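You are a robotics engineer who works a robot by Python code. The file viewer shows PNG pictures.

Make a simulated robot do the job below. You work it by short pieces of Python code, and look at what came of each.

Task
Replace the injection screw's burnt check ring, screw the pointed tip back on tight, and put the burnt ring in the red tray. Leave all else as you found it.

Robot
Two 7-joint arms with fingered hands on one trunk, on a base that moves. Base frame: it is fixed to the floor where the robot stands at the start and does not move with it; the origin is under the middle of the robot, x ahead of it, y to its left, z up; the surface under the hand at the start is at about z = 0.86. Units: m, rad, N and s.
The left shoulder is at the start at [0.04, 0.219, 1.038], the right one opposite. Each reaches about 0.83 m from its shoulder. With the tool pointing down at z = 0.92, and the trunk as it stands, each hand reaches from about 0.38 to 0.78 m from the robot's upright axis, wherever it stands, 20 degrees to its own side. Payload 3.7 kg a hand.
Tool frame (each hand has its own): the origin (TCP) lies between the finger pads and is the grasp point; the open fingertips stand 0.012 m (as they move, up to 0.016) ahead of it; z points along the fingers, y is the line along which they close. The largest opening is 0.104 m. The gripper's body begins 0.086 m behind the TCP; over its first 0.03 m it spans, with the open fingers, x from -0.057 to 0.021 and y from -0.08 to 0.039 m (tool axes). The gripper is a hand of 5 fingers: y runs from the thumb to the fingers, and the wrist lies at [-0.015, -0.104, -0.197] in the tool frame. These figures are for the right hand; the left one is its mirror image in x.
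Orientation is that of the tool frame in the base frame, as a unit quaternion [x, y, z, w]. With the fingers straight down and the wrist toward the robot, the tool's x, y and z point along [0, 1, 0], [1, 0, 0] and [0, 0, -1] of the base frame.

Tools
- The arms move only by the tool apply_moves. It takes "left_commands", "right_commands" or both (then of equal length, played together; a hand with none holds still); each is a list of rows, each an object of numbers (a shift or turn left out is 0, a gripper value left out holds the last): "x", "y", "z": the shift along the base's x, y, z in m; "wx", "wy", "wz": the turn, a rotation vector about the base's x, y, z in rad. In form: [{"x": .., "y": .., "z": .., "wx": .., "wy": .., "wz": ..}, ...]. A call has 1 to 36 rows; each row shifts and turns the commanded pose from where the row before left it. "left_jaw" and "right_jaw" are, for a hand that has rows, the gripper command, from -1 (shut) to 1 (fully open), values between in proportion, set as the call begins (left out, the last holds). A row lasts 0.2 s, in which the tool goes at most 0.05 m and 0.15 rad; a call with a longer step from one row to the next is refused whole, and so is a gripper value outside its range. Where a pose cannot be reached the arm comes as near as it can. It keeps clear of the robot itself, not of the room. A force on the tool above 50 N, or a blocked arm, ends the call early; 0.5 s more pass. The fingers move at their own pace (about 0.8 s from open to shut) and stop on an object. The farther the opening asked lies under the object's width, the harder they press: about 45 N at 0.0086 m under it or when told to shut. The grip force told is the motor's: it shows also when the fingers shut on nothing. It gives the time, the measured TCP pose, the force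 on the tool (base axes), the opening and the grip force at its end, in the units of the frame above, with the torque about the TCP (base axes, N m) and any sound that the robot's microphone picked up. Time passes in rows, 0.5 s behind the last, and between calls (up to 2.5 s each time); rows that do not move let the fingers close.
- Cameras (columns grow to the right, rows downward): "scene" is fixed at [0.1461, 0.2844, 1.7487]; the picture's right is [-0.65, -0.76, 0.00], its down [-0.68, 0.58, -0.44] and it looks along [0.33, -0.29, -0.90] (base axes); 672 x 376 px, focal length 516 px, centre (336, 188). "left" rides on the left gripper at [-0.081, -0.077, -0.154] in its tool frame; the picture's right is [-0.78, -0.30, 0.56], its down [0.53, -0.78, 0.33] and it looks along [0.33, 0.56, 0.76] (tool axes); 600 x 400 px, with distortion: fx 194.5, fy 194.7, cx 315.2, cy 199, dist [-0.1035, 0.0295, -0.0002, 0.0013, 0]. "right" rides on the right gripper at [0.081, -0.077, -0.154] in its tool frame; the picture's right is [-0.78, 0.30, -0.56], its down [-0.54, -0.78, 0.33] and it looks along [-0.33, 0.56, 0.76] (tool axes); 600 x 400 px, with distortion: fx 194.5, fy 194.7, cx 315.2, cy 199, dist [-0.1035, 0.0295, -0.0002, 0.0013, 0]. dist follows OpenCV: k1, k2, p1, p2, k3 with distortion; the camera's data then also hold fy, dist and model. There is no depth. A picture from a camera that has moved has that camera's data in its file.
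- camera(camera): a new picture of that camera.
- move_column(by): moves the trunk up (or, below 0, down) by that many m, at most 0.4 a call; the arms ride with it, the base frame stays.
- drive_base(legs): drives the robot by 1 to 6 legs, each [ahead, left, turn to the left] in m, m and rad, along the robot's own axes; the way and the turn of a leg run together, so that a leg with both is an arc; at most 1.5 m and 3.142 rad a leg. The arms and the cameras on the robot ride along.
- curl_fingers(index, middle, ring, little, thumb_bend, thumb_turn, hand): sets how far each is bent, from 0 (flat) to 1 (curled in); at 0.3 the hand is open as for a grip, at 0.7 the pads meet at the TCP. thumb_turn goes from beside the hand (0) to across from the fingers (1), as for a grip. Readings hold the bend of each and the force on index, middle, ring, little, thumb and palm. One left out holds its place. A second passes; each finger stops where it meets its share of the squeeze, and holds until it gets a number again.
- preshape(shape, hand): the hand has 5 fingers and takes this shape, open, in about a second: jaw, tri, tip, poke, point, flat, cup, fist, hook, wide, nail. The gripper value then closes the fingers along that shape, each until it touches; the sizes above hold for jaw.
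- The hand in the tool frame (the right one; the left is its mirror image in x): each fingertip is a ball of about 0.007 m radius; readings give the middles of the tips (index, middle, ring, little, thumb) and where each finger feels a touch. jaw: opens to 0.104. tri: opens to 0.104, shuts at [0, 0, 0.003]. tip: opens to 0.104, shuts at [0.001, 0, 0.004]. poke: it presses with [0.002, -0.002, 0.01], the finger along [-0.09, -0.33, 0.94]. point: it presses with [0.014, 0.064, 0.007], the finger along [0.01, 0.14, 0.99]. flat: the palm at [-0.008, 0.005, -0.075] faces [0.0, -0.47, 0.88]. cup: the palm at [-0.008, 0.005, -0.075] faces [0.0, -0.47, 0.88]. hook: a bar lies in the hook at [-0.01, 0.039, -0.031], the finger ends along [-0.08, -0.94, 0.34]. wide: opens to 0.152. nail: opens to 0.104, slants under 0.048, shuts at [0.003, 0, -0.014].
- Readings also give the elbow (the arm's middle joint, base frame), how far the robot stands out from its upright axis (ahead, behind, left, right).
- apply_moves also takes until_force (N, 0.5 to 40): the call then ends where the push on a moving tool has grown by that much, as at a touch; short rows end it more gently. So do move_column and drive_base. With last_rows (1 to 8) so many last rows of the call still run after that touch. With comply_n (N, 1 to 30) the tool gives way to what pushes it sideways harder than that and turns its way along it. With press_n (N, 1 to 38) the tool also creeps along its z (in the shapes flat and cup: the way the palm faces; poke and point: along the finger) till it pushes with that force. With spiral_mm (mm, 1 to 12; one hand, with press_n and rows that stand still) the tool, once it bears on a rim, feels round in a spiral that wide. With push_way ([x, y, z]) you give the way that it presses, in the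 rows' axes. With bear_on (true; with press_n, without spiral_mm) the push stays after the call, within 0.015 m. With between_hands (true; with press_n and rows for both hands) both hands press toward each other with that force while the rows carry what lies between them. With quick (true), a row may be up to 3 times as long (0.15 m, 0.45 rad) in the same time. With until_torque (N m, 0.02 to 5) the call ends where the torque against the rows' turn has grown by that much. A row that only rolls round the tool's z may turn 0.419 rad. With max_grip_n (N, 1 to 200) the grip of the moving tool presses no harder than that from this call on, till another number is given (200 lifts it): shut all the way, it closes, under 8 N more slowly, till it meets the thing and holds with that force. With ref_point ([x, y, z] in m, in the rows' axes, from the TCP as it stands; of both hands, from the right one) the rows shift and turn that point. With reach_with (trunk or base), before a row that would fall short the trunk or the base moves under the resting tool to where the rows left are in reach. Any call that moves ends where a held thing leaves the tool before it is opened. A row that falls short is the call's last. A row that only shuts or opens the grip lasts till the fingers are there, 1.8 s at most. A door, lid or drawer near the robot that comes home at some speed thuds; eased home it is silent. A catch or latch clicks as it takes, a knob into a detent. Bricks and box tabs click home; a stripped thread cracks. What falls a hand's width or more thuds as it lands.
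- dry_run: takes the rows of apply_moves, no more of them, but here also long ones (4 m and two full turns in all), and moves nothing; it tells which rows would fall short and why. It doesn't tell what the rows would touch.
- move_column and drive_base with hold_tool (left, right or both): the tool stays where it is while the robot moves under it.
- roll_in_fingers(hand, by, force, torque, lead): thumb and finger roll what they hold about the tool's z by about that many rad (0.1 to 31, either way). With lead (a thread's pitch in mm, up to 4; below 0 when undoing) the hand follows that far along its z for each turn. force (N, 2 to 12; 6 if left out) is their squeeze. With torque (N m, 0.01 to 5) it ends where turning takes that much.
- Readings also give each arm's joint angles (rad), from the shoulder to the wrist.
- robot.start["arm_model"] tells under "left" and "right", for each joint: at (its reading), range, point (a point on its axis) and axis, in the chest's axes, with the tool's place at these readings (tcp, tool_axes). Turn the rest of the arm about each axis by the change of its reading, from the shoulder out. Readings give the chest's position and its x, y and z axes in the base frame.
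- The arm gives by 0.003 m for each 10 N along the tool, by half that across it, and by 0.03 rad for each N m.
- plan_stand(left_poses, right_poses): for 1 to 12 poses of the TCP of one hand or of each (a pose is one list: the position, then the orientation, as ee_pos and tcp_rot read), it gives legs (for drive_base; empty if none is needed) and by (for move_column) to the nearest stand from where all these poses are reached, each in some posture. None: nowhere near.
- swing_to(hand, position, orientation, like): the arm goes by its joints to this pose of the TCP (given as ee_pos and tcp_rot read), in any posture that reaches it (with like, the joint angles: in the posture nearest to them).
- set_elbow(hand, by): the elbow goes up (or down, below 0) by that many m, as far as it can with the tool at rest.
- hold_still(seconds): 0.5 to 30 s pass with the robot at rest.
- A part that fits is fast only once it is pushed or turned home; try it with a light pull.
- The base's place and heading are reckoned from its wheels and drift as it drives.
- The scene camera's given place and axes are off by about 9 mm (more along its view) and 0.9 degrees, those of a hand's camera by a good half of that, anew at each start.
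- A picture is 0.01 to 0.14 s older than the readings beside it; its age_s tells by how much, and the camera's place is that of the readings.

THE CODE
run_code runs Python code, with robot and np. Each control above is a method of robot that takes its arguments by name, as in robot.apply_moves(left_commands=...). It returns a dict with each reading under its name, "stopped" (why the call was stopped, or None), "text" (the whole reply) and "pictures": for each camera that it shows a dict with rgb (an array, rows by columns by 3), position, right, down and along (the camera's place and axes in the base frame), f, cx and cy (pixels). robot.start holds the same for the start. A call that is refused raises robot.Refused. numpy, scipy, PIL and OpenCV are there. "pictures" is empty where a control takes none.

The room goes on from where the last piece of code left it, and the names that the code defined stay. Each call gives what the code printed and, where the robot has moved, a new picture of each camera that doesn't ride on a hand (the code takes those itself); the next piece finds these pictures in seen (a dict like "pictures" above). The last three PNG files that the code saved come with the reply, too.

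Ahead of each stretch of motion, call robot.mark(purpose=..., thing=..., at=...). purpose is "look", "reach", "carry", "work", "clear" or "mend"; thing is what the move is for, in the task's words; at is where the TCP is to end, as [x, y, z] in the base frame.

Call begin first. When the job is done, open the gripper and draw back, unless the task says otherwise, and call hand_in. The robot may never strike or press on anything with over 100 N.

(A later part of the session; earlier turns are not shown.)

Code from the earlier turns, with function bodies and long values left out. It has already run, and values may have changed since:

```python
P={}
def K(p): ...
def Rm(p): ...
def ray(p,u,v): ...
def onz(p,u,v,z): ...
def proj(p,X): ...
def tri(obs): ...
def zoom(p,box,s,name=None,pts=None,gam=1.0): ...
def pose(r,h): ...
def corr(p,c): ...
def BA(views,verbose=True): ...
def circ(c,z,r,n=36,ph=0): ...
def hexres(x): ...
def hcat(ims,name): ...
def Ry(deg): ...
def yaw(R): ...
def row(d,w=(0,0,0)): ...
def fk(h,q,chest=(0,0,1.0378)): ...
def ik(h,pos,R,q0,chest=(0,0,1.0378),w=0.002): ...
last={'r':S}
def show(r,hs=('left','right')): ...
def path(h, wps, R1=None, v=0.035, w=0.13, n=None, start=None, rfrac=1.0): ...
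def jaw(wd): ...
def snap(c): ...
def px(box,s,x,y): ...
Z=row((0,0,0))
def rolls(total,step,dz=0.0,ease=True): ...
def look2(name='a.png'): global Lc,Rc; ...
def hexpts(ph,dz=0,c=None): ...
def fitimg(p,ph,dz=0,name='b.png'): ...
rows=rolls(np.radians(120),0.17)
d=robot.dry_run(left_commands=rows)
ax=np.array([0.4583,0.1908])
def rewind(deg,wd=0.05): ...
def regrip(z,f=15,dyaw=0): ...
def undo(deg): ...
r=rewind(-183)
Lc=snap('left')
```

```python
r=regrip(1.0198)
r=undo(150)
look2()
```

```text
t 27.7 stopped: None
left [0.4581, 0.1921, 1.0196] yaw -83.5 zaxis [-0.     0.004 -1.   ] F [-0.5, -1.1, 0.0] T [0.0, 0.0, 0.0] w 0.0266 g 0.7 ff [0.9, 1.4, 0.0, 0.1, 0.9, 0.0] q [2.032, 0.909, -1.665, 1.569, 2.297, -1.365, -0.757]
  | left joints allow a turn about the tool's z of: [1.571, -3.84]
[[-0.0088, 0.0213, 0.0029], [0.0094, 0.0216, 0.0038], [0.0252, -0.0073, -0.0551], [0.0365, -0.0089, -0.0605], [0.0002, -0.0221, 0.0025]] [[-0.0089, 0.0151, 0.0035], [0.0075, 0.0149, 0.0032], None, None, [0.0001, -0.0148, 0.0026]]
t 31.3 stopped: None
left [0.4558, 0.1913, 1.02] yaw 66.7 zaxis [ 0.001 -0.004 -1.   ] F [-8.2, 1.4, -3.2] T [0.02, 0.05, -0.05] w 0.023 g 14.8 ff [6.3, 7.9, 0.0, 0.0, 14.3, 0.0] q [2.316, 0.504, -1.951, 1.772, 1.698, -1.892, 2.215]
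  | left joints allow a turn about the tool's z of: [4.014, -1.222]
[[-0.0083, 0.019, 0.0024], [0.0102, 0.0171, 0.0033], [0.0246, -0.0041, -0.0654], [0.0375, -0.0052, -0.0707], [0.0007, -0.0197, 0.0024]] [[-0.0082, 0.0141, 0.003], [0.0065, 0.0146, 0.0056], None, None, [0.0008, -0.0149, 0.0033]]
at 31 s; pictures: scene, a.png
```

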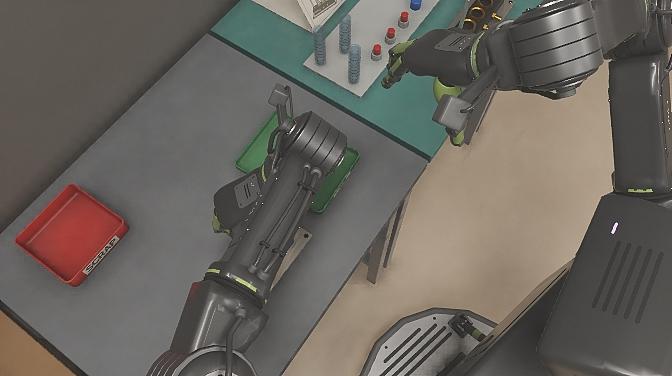

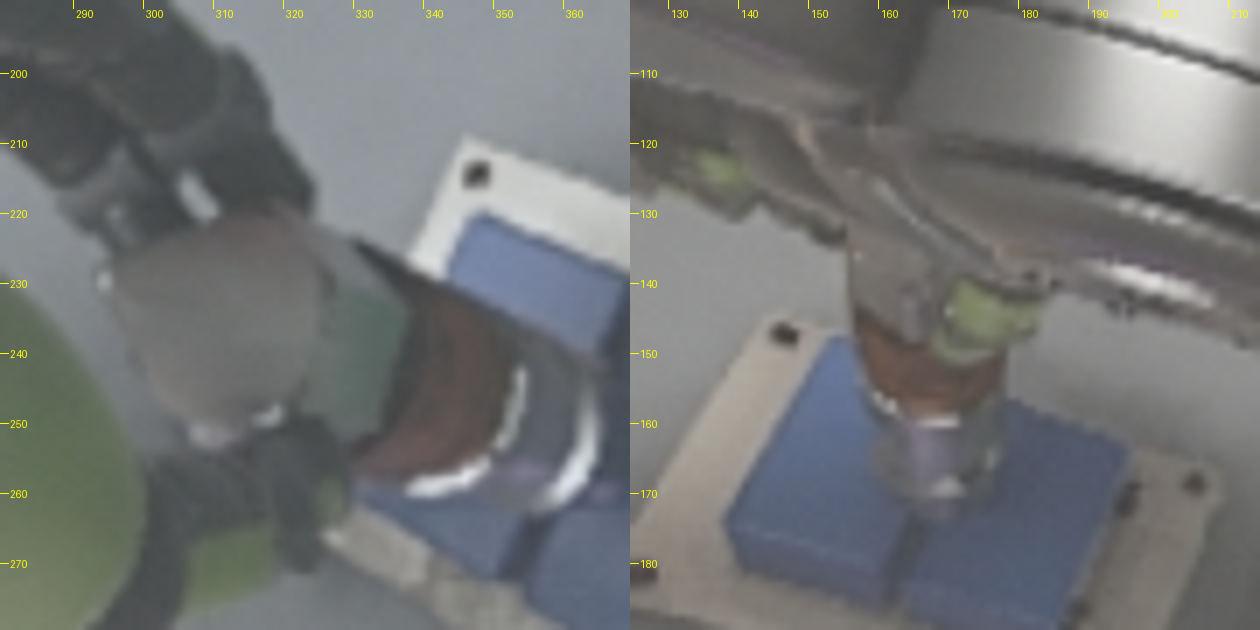

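```python
def rolls(total,step,dz=0.0,ease=True,dxy=(0,0)):
    n=max(2,int(np.ceil(abs(total)/step*1.15))); u=np.linspace(0,1,n+1); s=0.3*(3*u**2-2*u**3)+0.7*u if ease else u
    return [row((dxy[0]*d,dxy[1]*d,dz*d),(0,0,total*d)) for d in np.diff(s)]
def regrip(z,f=15,dyaw=0):
    t,R=pose(last['r'],'left'); d=np.array([ax[0],ax[1],z])-t
    r=robot.apply_moves(left_commands=[row(d,(0,0,np.radians(dyaw))),Z,Z,Z],left_jaw=-1,max_grip_n=f); show(r,['left']); print(r['left_fingertips'],r.get('left_touch')); return r
def undo(deg,dxy=(-0.002,0)):
    r=robot.apply_moves(left_commands=rolls(np.radians(deg),0.145,dxy=dxy),press_n=3,push_way=[0,0,1],until_torque=0.4); show(r,['left']); print(r['left_fingertips'],r.get('left_touch')); return r
r=rewind(-184)
Lc=snap('left'); fitimg(Lc,33,0.002)
```

```text
t 36.6 stopped: None
left [0.4586, 0.1905, 1.0199] yaw -117.8 zaxis [-0.001 -0.004 -1.   ] F [-0.4, 0.5, 0.7] T [0.0, -0.02, 0.01] w 0.0505 g 0.1 ff [0.0, 0.0, 0.0, 0.1, 0.0, 0.0] q [1.883, 0.721, -1.499, 1.281, 2.381, -1.77, -1.285]
  | left joints allow a turn about the tool's z of: [0.873, -4.538]
at 37 s; pictures: scene, b.png
```

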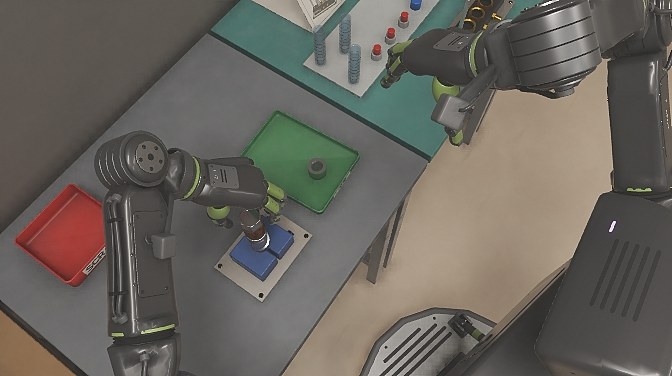

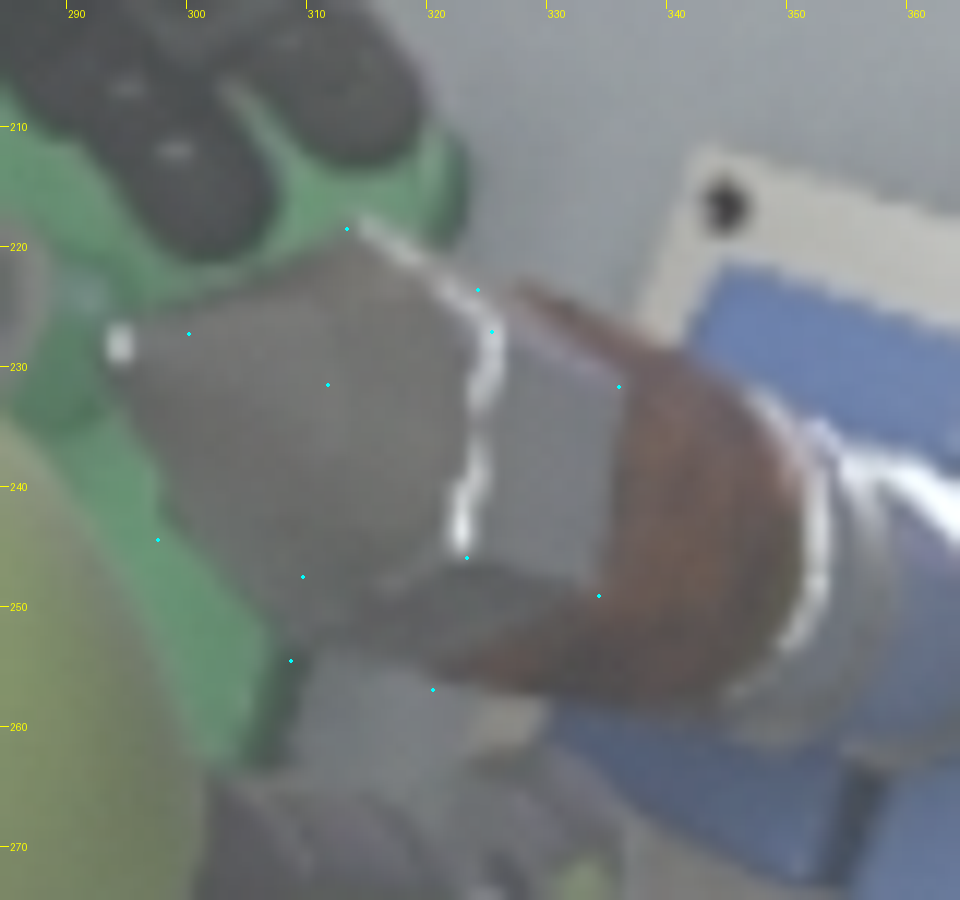

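```python
r=regrip(1.0203,dyaw=-2)
r=undo(180)
look2()
```

```text
t 37.9 stopped: None
left [0.4568, 0.1909, 1.0211] yaw -119.4 zaxis [ 0.003  0.003 -1.   ] F [-0.2, -1.2, 2.2] T [-0.02, -0.01, -0.01] w 0.025 g 11.3 ff [0.3, 2.5, 0.0, 0.1, 1.8, 0.1] q [1.881, 0.714, -1.496, 1.276, 2.377, -1.785, -1.304]
  | left joints allow a turn about the tool's z of: [0.873, -4.538]
[[-0.0083, 0.0219, 0.0039], [0.0074, 0.0213, 0.0047], [0.0256, -0.0081, -0.0548], [0.0355, -0.0081, -0.0623], [-0.0001, -0.02, 0.0039]] [None, [0.0087, 0.0161, 0.0056], None, None, [-0.0005, -0.0143, 0.0037]]
t 43.3 stopped: None
left [0.455, 0.1911, 1.022] yaw 60.6 zaxis [-0.008 -0.006 -1.   ] F [2.5, -1.2, -2.2] T [-0.02, -0.02, -0.05] w 0.0245 g 15.1 ff [7.4, 6.6, 0.0, 0.0, 13.5, 0.0] q [2.199, 0.571, -1.772, 1.812, 1.585, -1.981, 2.131]
  | left joints allow a turn about the tool's z of: [4.014, -1.396]
[[-0.0088, 0.0204, 0.004], [0.0088, 0.02, 0.0042], [0.025, -0.0051, -0.0646], [0.0371, -0.0046, -0.0711], [-0.0012, -0.02, 0.0031]] [[-0.0089, 0.0155, 0.0043], [0.0059, 0.0161, 0.0038], None, None, [-0.0013, -0.0147, 0.0038]]
at 43 s; pictures: scene, a.png
```

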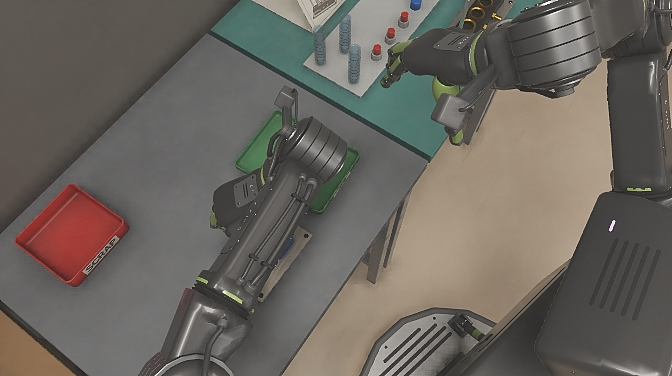

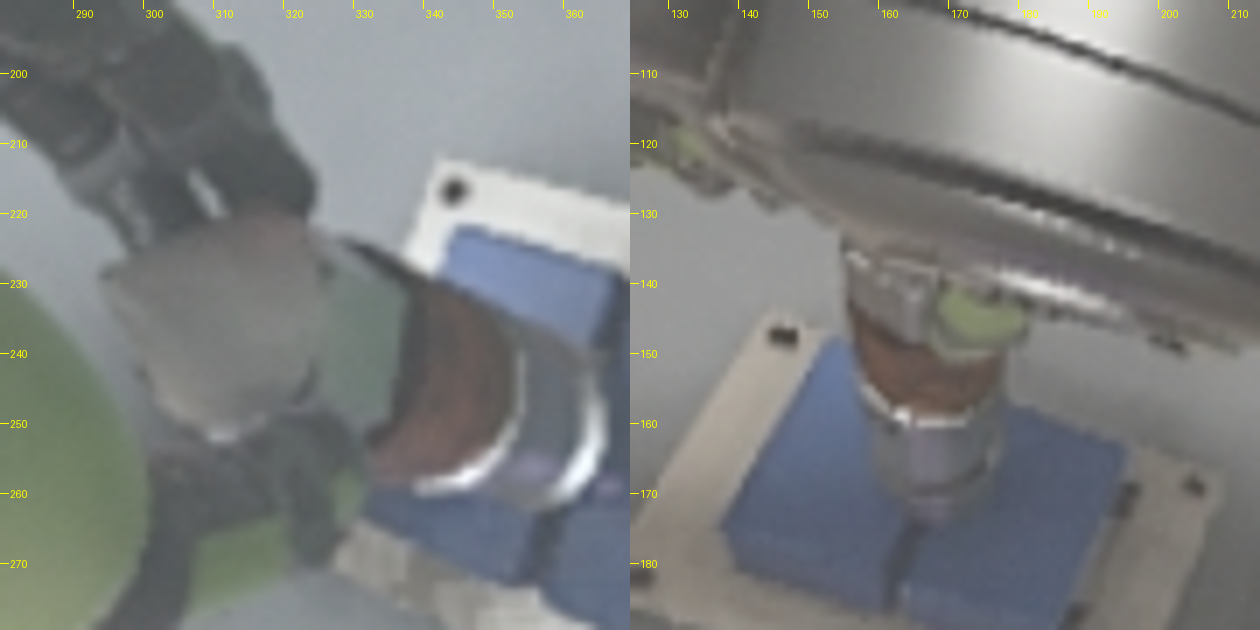

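```python
def rewind(deg,wd=0.05,dxy=(0.002,0),dz=0):
    r=robot.apply_moves(left_commands=[Z]+rolls(np.radians(deg),0.26 if dxy==(0,0) and dz==0 else 0.148,dxy=dxy,dz=dz),left_jaw=jaw(wd)); show(r,['left']); return r
r=rewind(-181,dxy=(0,0))
ax=np.array([0.4578,0.1908])
r=regrip(1.0215)
r=undo(180,dxy=(-0.0015,0))
look2()
```

```text
t 47.6 stopped: None
left [0.4552, 0.1915, 1.0225] yaw -120.4 zaxis [-0.002  0.001 -1.   ] F [0.0, 0.0, 0.5] T [0.02, 0.0, -0.02] w 0.05 g 0.0 ff [0.0, 0.1, 0.0, 0.1, 0.1, 0.0] q [1.859, 0.712, -1.459, 1.276, 2.365, -1.805, -1.302]
  | left joints allow a turn about the tool's z of: [0.873, -4.538]
t 48.9 stopped: None
left [0.4586, 0.1904, 1.0225] yaw -120.0 zaxis [ 0.001  0.002 -1.   ] F [-0.7, -2.2, 0.1] T [-0.01, 0.04, 0.0] w 0.0259 g 15.1 ff [2.6, 2.7, 0.1, 0.0, 2.6, 0.1] q [1.857, 0.707, -1.459, 1.267, 2.361, -1.805, -1.304]
  | left joints allow a turn about the tool's z of: [0.873, -4.538]
[[-0.0078, 0.0208, 0.0037], [0.0083, 0.022, 0.0038], [0.025, -0.0065, -0.0559], [0.036, -0.0076, -0.0611], [0.0007, -0.02, 0.0032]] [[-0.0089, 0.0161, 0.0033], [0.0078, 0.0158, 0.004], None, None, [-0.0001, -0.014, 0.0032]]
t 54.2 stopped: None
left [0.4564, 0.1899, 1.0238] yaw 59.4 zaxis [-0.007 -0.002 -1.   ] F [0.5, 1.6, -3.0] T [0.05, -0.07, -0.02] w 0.0219 g 14.6 ff [7.7, 6.8, 0.1, 0.0, 12.2, 0.0] q [2.166, 0.576, -1.73, 1.817, 1.557, -2.004, 2.117]
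  | left joints allow a turn about the tool's z of: [3.84, -1.396]
[[-0.0091, 0.0197, 0.0039], [0.0094, 0.0181, 0.0033], [0.025, -0.0038, -0.0663], [0.0378, -0.0068, -0.0703], [0.0009, -0.0199, 0.0033]] [[-0.0093, 0.0144, 0.0046], [0.0061, 0.0152, 0.005], None, None, [-0.0003, -0.0155, 0.0023]]
at 54 s; pictures: scene, a.png
```

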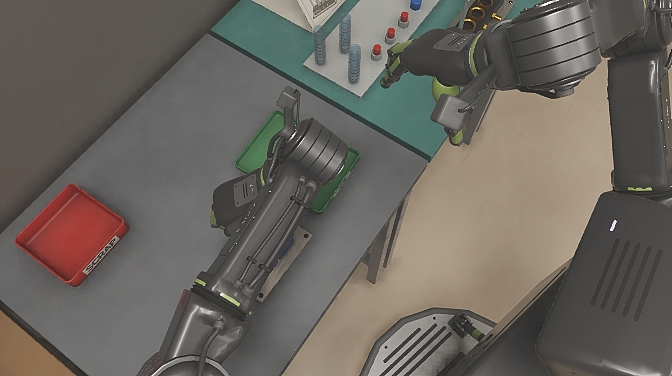

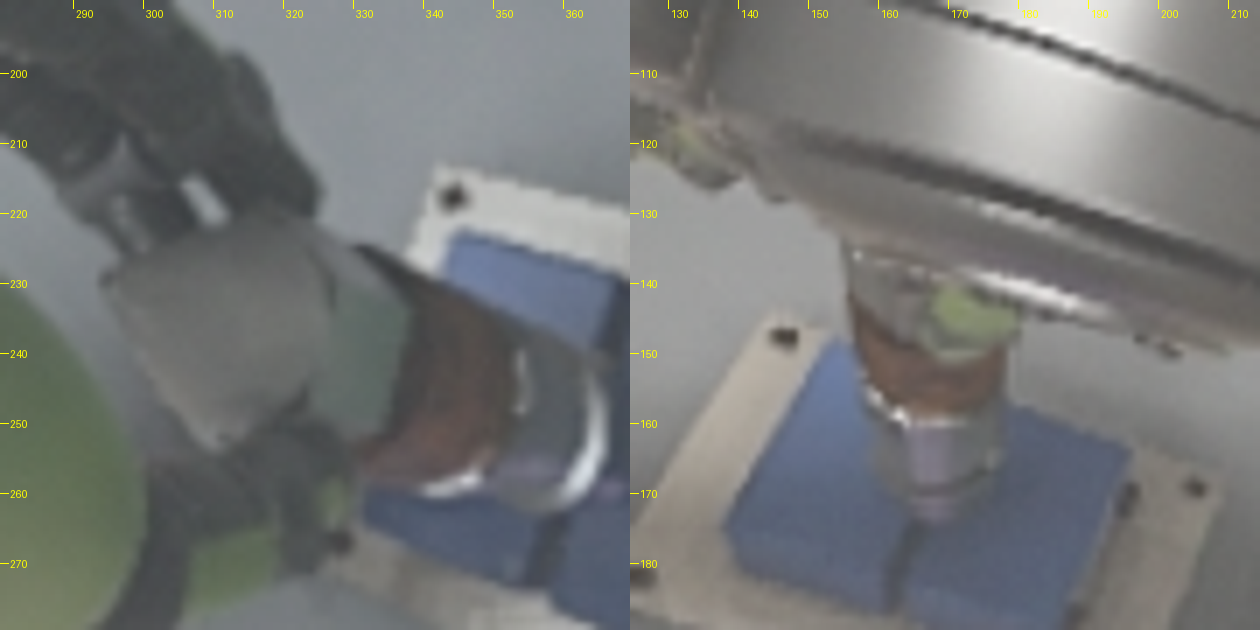

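```python
r=rewind(-182,dxy=(0,0))
Lc=snap('left'); fitimg(Lc,28,0.003); Rc=snap('right'); Sc=snap('scene')
hcat([zoom(P['right'],(145,118,190,180),10,None,None,0.8),zoom(Rc,(145,118,190,180),10,None,None,0.8),zoom(Sc,(232,200,277,262),10,None,None,0.8)],'a.png')
```

```text
t 58.7 stopped: None
left [0.456, 0.1909, 1.0246] yaw -122.5 zaxis [ 0.007 -0.004 -1.   ] F [-0.8, -0.5, 0.5] T [0.0, 0.01, 0.02] w 0.0499 g 0.0 ff [0.1, 0.0, 0.0, 0.0, 0.1, 0.1] q [1.845, 0.695, -1.417, 1.257, 2.349, -1.845, -1.318]
  | left joints allow a turn about the tool's z of: [0.698, -4.538]
at 59 s; pictures: scene, b.png, a.png
```

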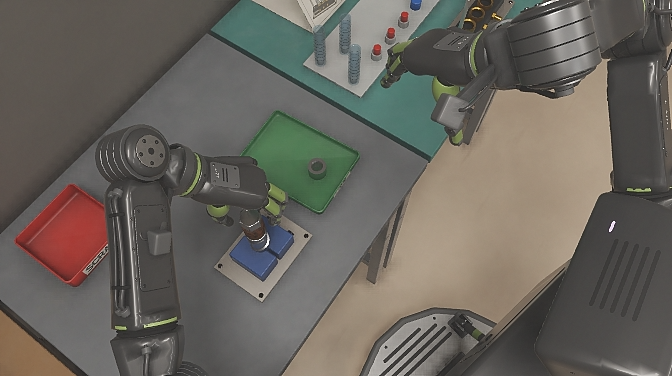

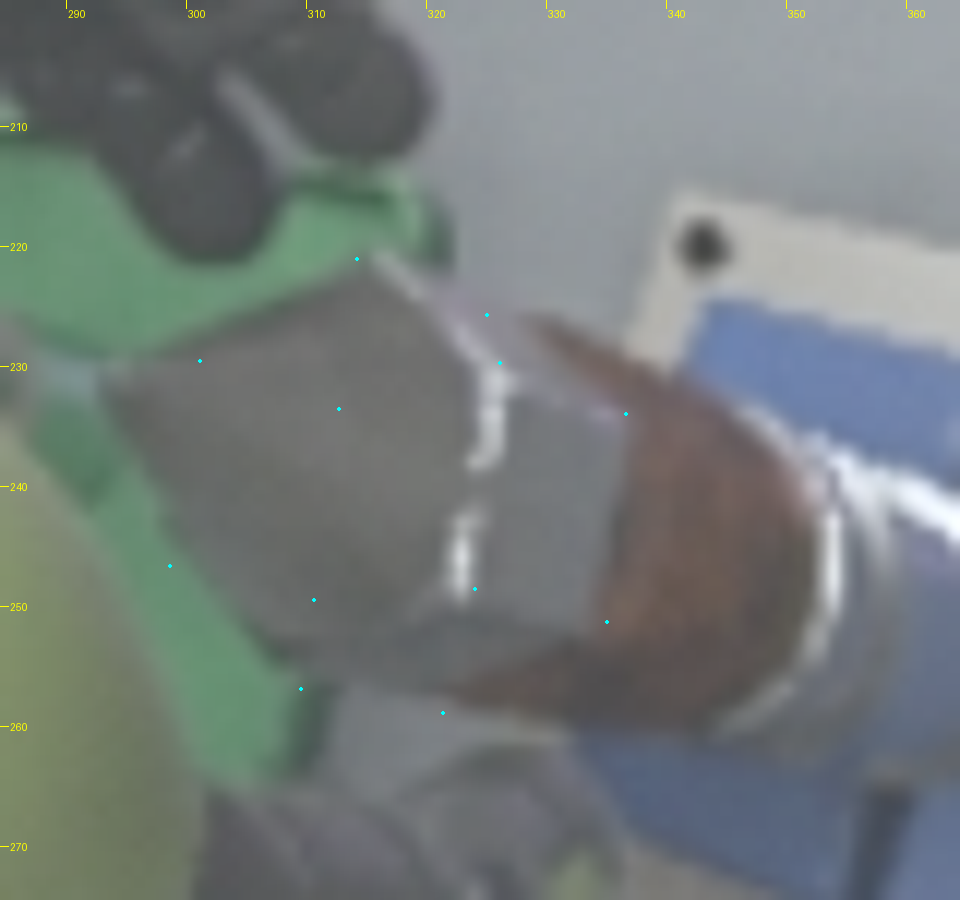

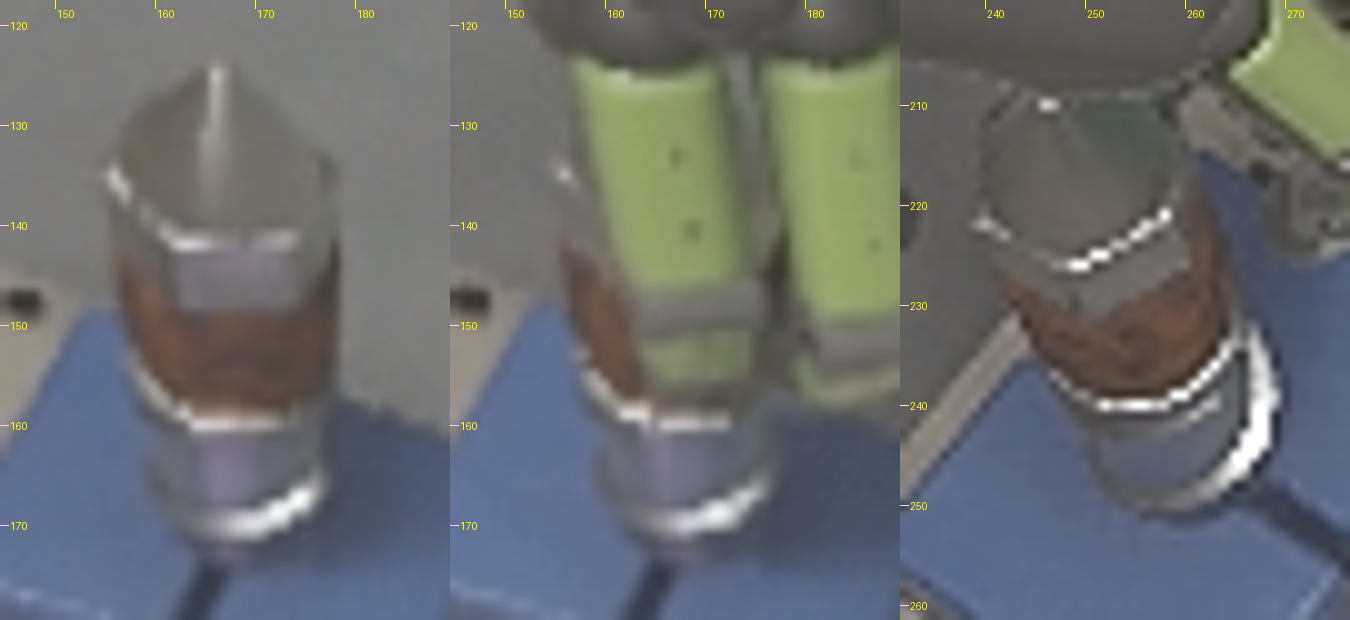

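```python
r=regrip(1.0220,dyaw=-4)
r=undo(180,dxy=(-0.0015,0))
look2()
```

```text
t 60.0 stopped: None
left [0.4572, 0.1905, 1.023] yaw -126.6 zaxis [ 0.003  0.001 -1.   ] F [-0.8, -0.4, -0.5] T [0.02, 0.02, 0.03] w 0.0283 g 10.6 ff [1.1, 0.7, 0.0, 0.0, 1.2, 0.0] q [1.834, 0.665, -1.412, 1.223, 2.344, -1.892, -1.379]
  | left joints allow a turn about the tool's z of: [0.698, -4.712]
[[-0.0095, 0.0198, 0.0042], [0.0084, 0.0216, 0.0044], [0.0248, -0.0074, -0.055], [0.037, -0.0081, -0.0617], [0.0002, -0.0226, 0.0031]] [[-0.0091, 0.015, 0.0033], [0.0078, 0.0145, 0.0037], None, None, [-0.0008, -0.0152, 0.0027]]
t 65.4 stopped: None
left [0.4565, 0.1911, 1.0244] yaw 53.5 zaxis [ 0.    -0.006 -1.   ] F [5.0, 2.1, -3.3] T [0.07, -0.03, -0.03] w 0.0235 g 15.1 ff [9.0, 6.5, 0.0, 0.0, 11.8, 0.1] q [2.14, 0.613, -1.67, 1.854, 1.506, -1.993, 2.025]
  | left joints allow a turn about the tool's z of: [3.84, -1.571]
[[-0.0104, 0.0181, 0.005], [0.0084, 0.0203, 0.0041], [0.0261, -0.0048, -0.0646], [0.0372, -0.005, -0.0709], [-0.001, -0.021, 0.0026]] [[-0.0098, 0.0145, 0.0053], [0.0069, 0.0152, 0.0033], None, None, [-0.0013, -0.015, 0.0025]]
at 65 s; pictures: scene, a.png
```

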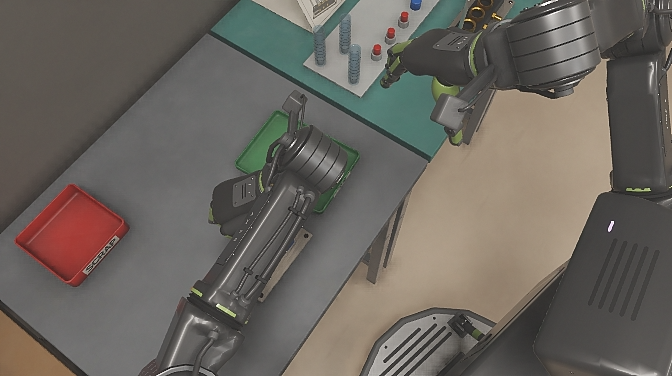

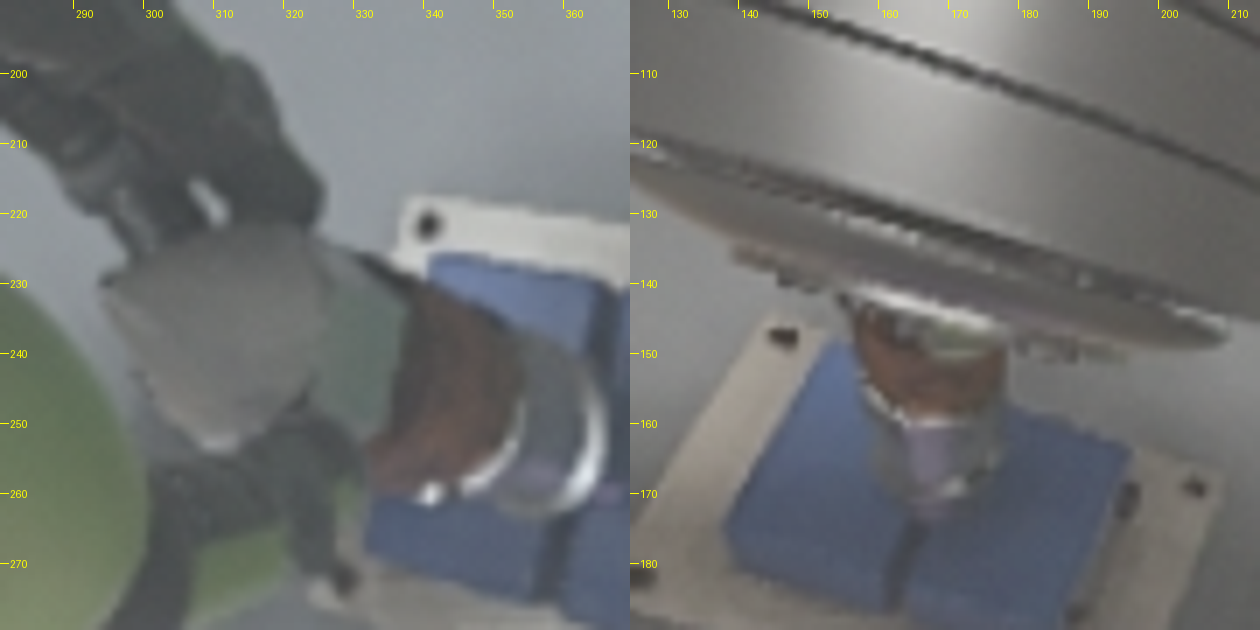

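```python
def undo(deg,dxy=(-0.001,0),pn=5):
    r=robot.apply_moves(left_commands=rolls(np.radians(deg),0.148,dxy=dxy),press_n=pn,push_way=[0,0,1],until_torque=0.4); show(r,['left']); print(r['left_fingertips'],r.get('left_touch')); return r
r=rewind(-182,dxy=(0,0))
Lc=snap('left'); fitimg(Lc,20,0.004)
r=regrip(1.0232)
r=undo(180)
look2()
```

```text
t 70.8 stopped: None
left [0.4547, 0.1908, 1.0254] yaw -128.5 zaxis [ 0.003 -0.003 -1.   ] F [0.1, -0.6, -0.1] T [-0.01, 0.04, 0.04] w 0.0502 g 0.1 ff [0.0, 0.0, 0.0, 0.1, 0.0, 0.1] q [1.819, 0.658, -1.377, 1.22, 2.335, -1.92, -1.391]
  | left joints allow a turn about the tool's z of: [0.698, -4.712]
t 72.0 stopped: None
left [0.4588, 0.1892, 1.0235] yaw -128.3 zaxis [ 0.002 -0.001 -1.   ] F [0.2, 0.6, 0.3] T [-0.02, -0.03, -0.03] w 0.026 g 10.7 ff [0.7, 0.9, 0.1, 0.0, 1.2, 0.0] q [1.815, 0.649, -1.379, 1.204, 2.328, -1.92, -1.396]
  | left joints allow a turn about the tool's z of: [0.698, -4.712]
[[-0.0089, 0.0196, 0.0042], [0.008, 0.0208, 0.0037], [0.0247, -0.007, -0.0548], [0.0358, -0.0081, -0.0621], [-0.0004, -0.0226, 0.0025]] [[-0.0076, 0.0141, 0.0046], [0.0061, 0.0149, 0.0032], None, None, [-0.0015, -0.0147, 0.0031]]
t 77.3 stopped: None
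left [0.4571, 0.1913, 1.0255] yaw 51.5 zaxis [-0.003 -0.008 -1.   ] F [-5.5, 6.1, -4.9] T [0.07, -0.01, -0.06] w 0.0228 g 15.1 ff [7.8, 8.5, 0.0, 0.0, 13.9, 0.1] q [2.112, 0.623, -1.635, 1.861, 1.478, -1.998, 1.986]
  | left joints allow a turn about the tool's z of: [3.665, -1.571]
[[-0.0075, 0.0176, 0.0038], [0.0104, 0.017, 0.0041], [0.0248, -0.0031, -0.0657], [0.0367, -0.0064, -0.0695], [0.0008, -0.0208, 0.0028]] [[-0.0069, 0.0132, 0.005], [0.0058, 0.0137, 0.0057], None, None, [-0.0012, -0.0159, 0.0032]]
at 77 s; pictures: scene, b.png, a.png
```

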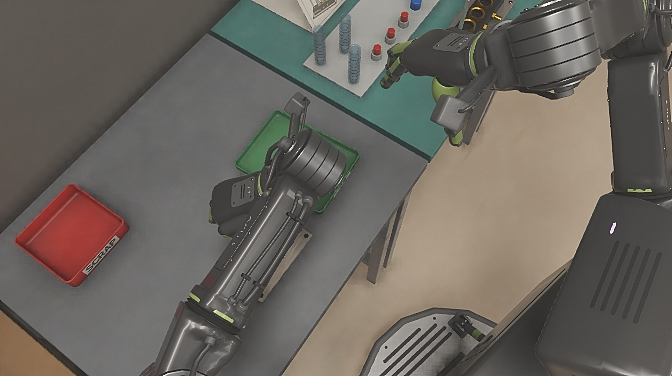

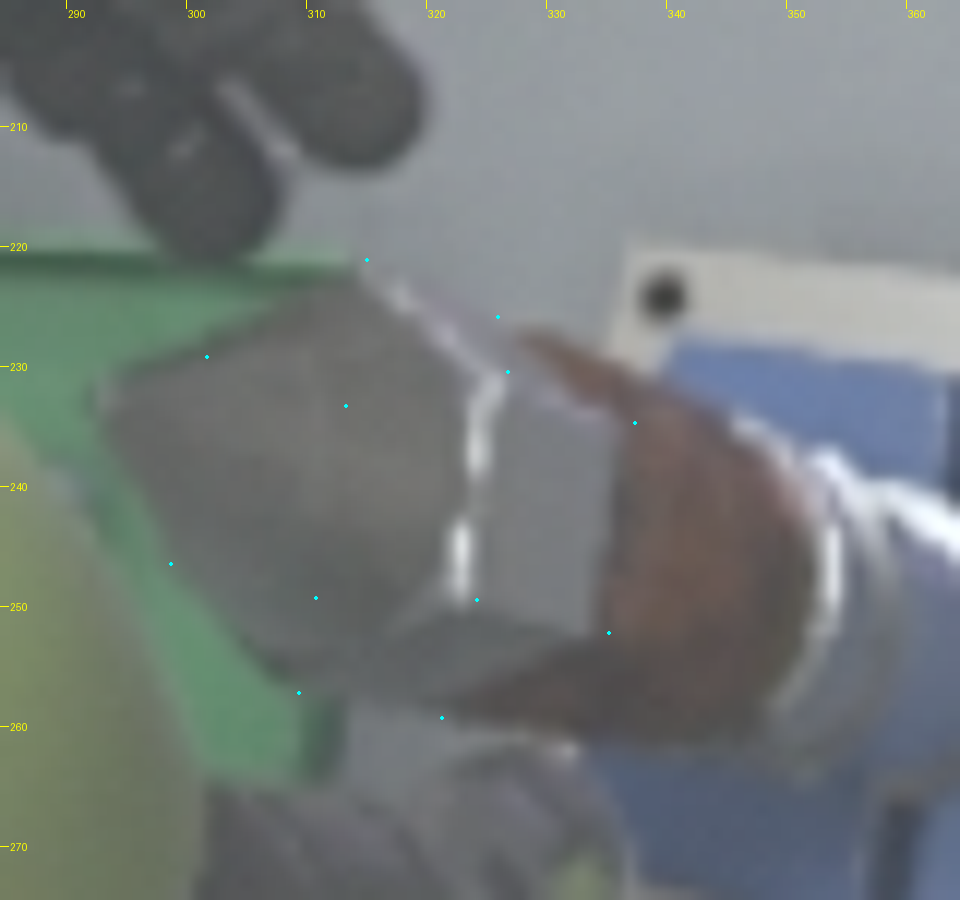

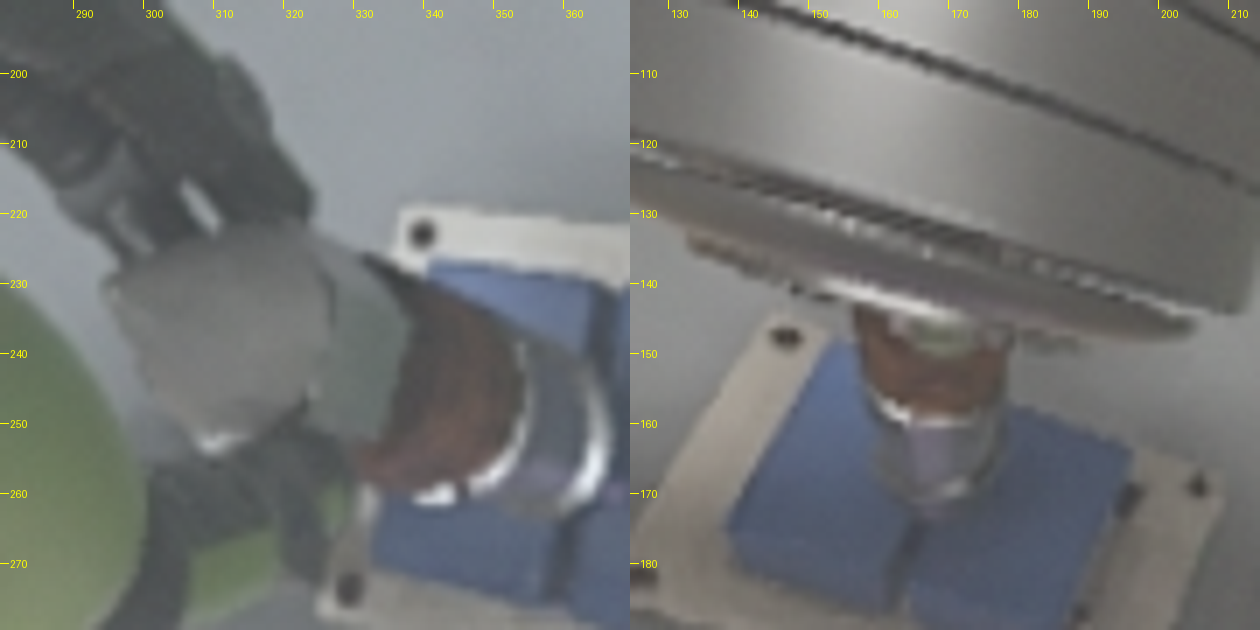

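```python
def regrip2(z,d=(0,0),f=15,dyaw=0):
    t,R=pose(last['r'],'left')
    r=robot.apply_moves(left_commands=[row((d[0],d[1],z-t[2]),(0,0,np.radians(dyaw))),Z,Z,Z],left_jaw=-1,max_grip_n=f); show(r,['left']); print(r['left_fingertips'],r.get('left_touch')); return r
r=rewind(-182,dxy=(0,0))
Lc=snap('left'); fitimg(Lc,16,0.007)
r=regrip2(1.0245,(-0.001,0.0012),dyaw=-1)
r=undo(185,dxy=(-0.0005,0))
look2()
```

```text
t 82.8 stopped: None
left [0.4588, 0.1895, 1.0278] yaw -130.5 zaxis [ 0.003  0.003 -1.   ] F [0.0, -0.1, -0.6] T [0.0, 0.01, -0.01] w 0.0506 g 0.0 ff [0.1, 0.0, 0.0, 0.0, 0.0, 0.1] q [1.813, 0.63, -1.363, 1.183, 2.32, -1.953, -1.419]
  | left joints allow a turn about the tool's z of: [0.524, -4.712]
t 84.0 stopped: None
left [0.4579, 0.1927, 1.0248] yaw -131.3 zaxis [ 0.001 -0.003 -1.   ] F [-1.8, -1.4, 1.0] T [0.01, 0.0, -0.02] w 0.0264 g 15.0 ff [1.8, 1.8, 0.0, 0.0, 1.6, 0.0] q [1.805, 0.632, -1.36, 1.185, 2.32, -1.96, -1.433]
  | left joints allow a turn about the tool's z of: [0.698, -4.712]
[[-0.0086, 0.0195, 0.0046], [0.0085, 0.0222, 0.0044], [0.0252, -0.0066, -0.0557], [0.0365, -0.0088, -0.062], [0.0, -0.021, 0.0036]] [[-0.0079, 0.015, 0.004], [0.0073, 0.0163, 0.0028], None, None, [-0.0013, -0.0149, 0.0031]]
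t 89.7 stopped: None
left [0.4565, 0.1916, 1.0266] yaw 53.5 zaxis [-0.003 -0.008 -1.   ] F [-0.8, 0.3, -6.0] T [0.01, -0.02, -0.03] w 0.0221 g 15.1 ff [7.8, 7.1, 0.0, 0.0, 13.8, 0.1] q [2.096, 0.614, -1.618, 1.847, 1.478, -2.03, 2.012]
  | left joints allow a turn about the tool's z of: [3.665, -1.396]
[[-0.0088, 0.0178, 0.0038], [0.0089, 0.0175, 0.0042], [0.0252, -0.0042, -0.0656], [0.0373, -0.0052, -0.0717], [0.0009, -0.0214, 0.0038]] [[-0.0076, 0.0129, 0.0039], [0.0054, 0.015, 0.0046], None, None, [0.0003, -0.0161, 0.0034]]
at 90 s; pictures: scene, b.png, a.png
```

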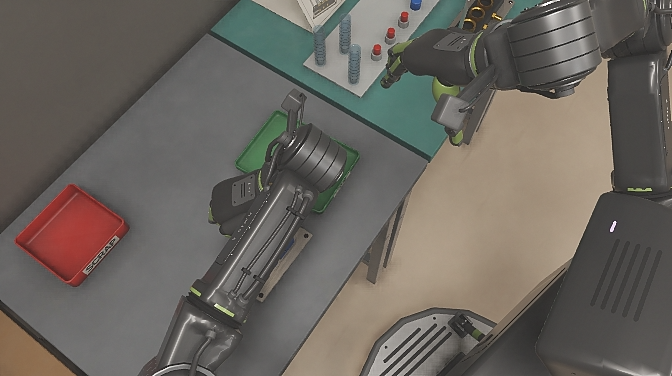

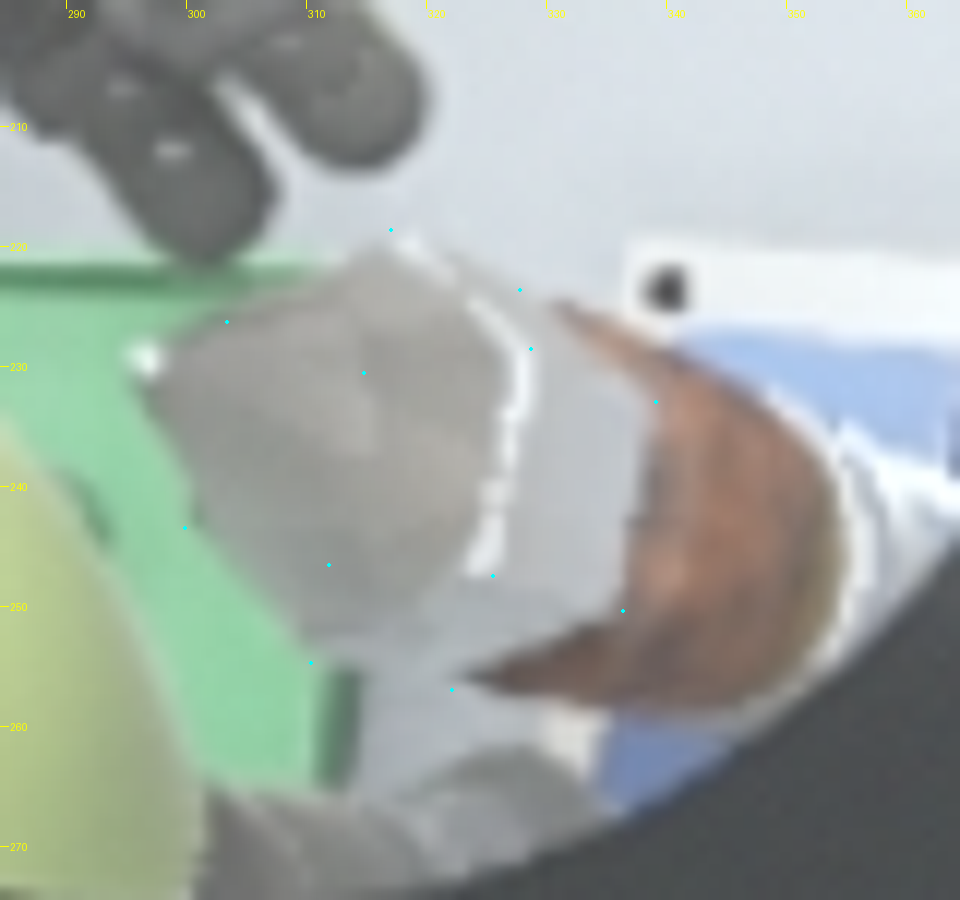

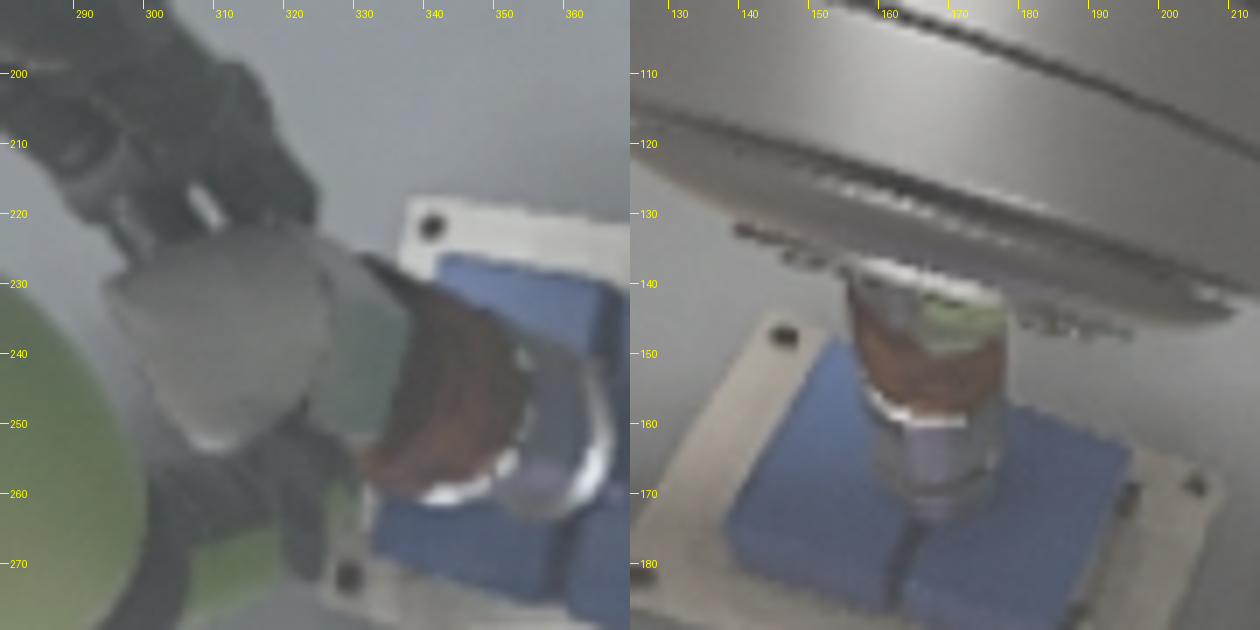

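```python
r=rewind(-182,dxy=(0,0))
r=regrip2(1.0257,(0.0005,0))
r=undo(188,dxy=(-0.0005,0))
look2()
```

```text
t 95.0 stopped: None
left [0.4573, 0.1889, 1.0281] yaw -128.6 zaxis [ 0.004  0.001 -1.   ] F [0.5, -0.8, -0.4] T [0.03, -0.01, -0.03] w 0.05 g 0.1 ff [0.0, 0.0, 0.0, 0.1, 0.1, 0.1] q [1.831, 0.648, -1.386, 1.199, 2.339, -1.929, -1.396]
  | left joints allow a turn about the tool's z of: [0.524, -4.712]
t 96.2 stopped: None
left [0.4576, 0.191, 1.0269] yaw -128.2 zaxis [ 0.007  0.002 -1.   ] F [-0.8, -0.4, 1.1] T [-0.01, 0.0, 0.0] w 0.0242 g 11.0 ff [1.3, 1.5, 0.0, 0.0, 1.7, 0.0] q [1.827, 0.649, -1.386, 1.201, 2.335, -1.923, -1.395]
  | left joints allow a turn about the tool's z of: [0.698, -4.712]
[[-0.0098, 0.0201, 0.0046], [0.0078, 0.0214, 0.0046], [0.0247, -0.0068, -0.0562], [0.036, -0.0077, -0.0625], [-0.0002, -0.0213, 0.0038]] [[-0.0076, 0.0145, 0.0042], [0.006, 0.0158, 0.0061], None, None, [-0.0011, -0.0154, 0.0034]]
t 101.8 stopped: None
left [0.4576, 0.1915, 1.0288] yaw 59.7 zaxis [ 0.  0. -1.] F [-5.0, 1.3, -4.2] T [0.05, 0.04, -0.05] w 0.0215 g 14.9 ff [8.8, 7.1, 0.0, 0.0, 14.4, 0.0] q [2.154, 0.572, -1.698, 1.799, 1.541, -2.032, 2.107]
  | left joints allow a turn about the tool's z of: [3.665, -1.396]
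[[-0.0103, 0.017, 0.0034], [0.0099, 0.0181, 0.0032], [0.0253, -0.0048, -0.0657], [0.0374, -0.0053, -0.0702], [-0.0004, -0.0219, 0.003]] [[-0.009, 0.0134, 0.0034], [0.0041, 0.0145, 0.0046], None, None, [-0.0006, -0.0156, 0.0033]]
at 102 s; pictures: scene, a.png
```

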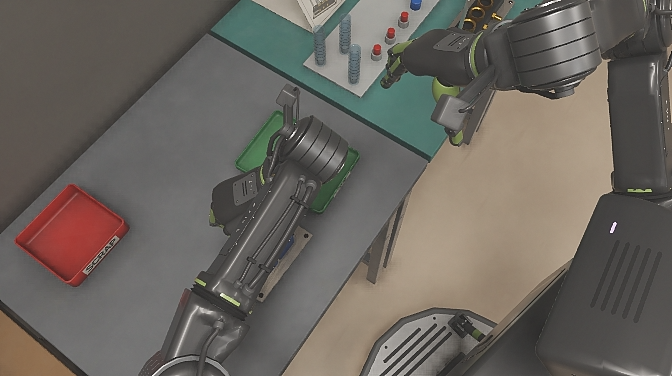

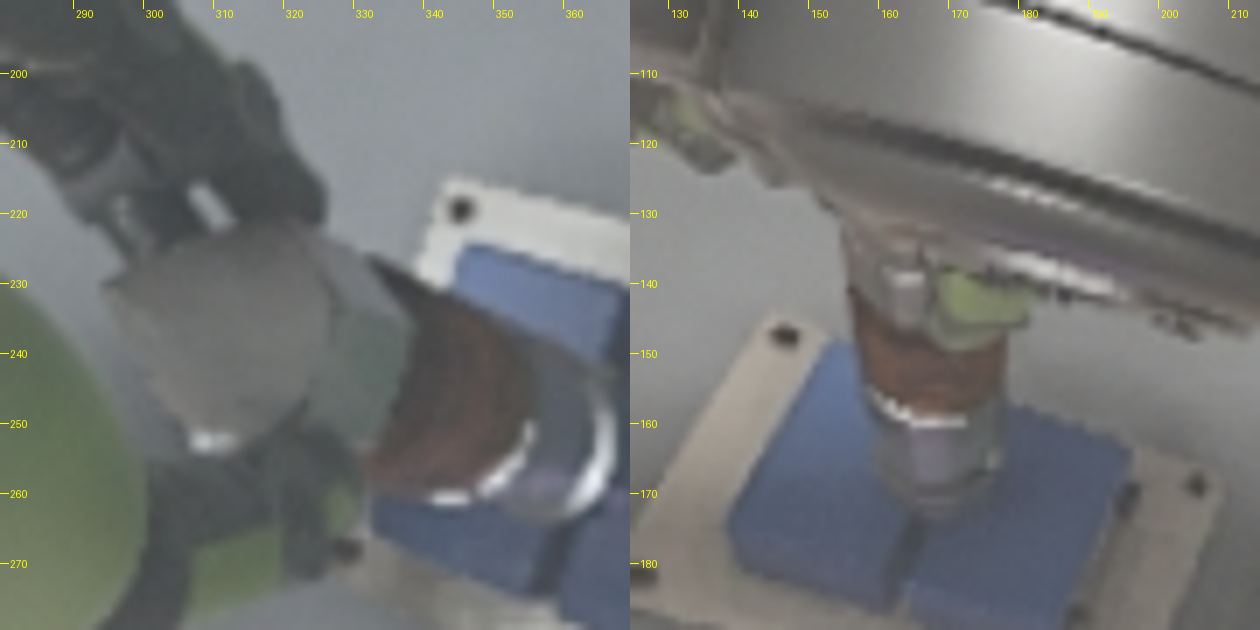

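```python
r=rewind(-186,dxy=(0,0))
Lc=snap('left'); fitimg(Lc,22,0.0095); Sc=snap('scene')
zoom(Sc,(232,200,277,262),14,'a.png',None,0.8)
```

```text
t 107.2 stopped: None
left [0.458, 0.1911, 1.0278] yaw -126.4 zaxis [ 0.003 -0.003 -1.   ] F [0.2, 0.4, 0.3] T [-0.02, -0.03, 0.01] w 0.0512 g 0.1 ff [0.0, 0.1, 0.0, 0.0, 0.1, 0.0] q [1.857, 0.661, -1.429, 1.208, 2.361, -1.894, -1.384]
  | left joints allow a turn about the tool's z of: [0.524, -4.538]
at 107 s; pictures: scene, b.png, a.png
```

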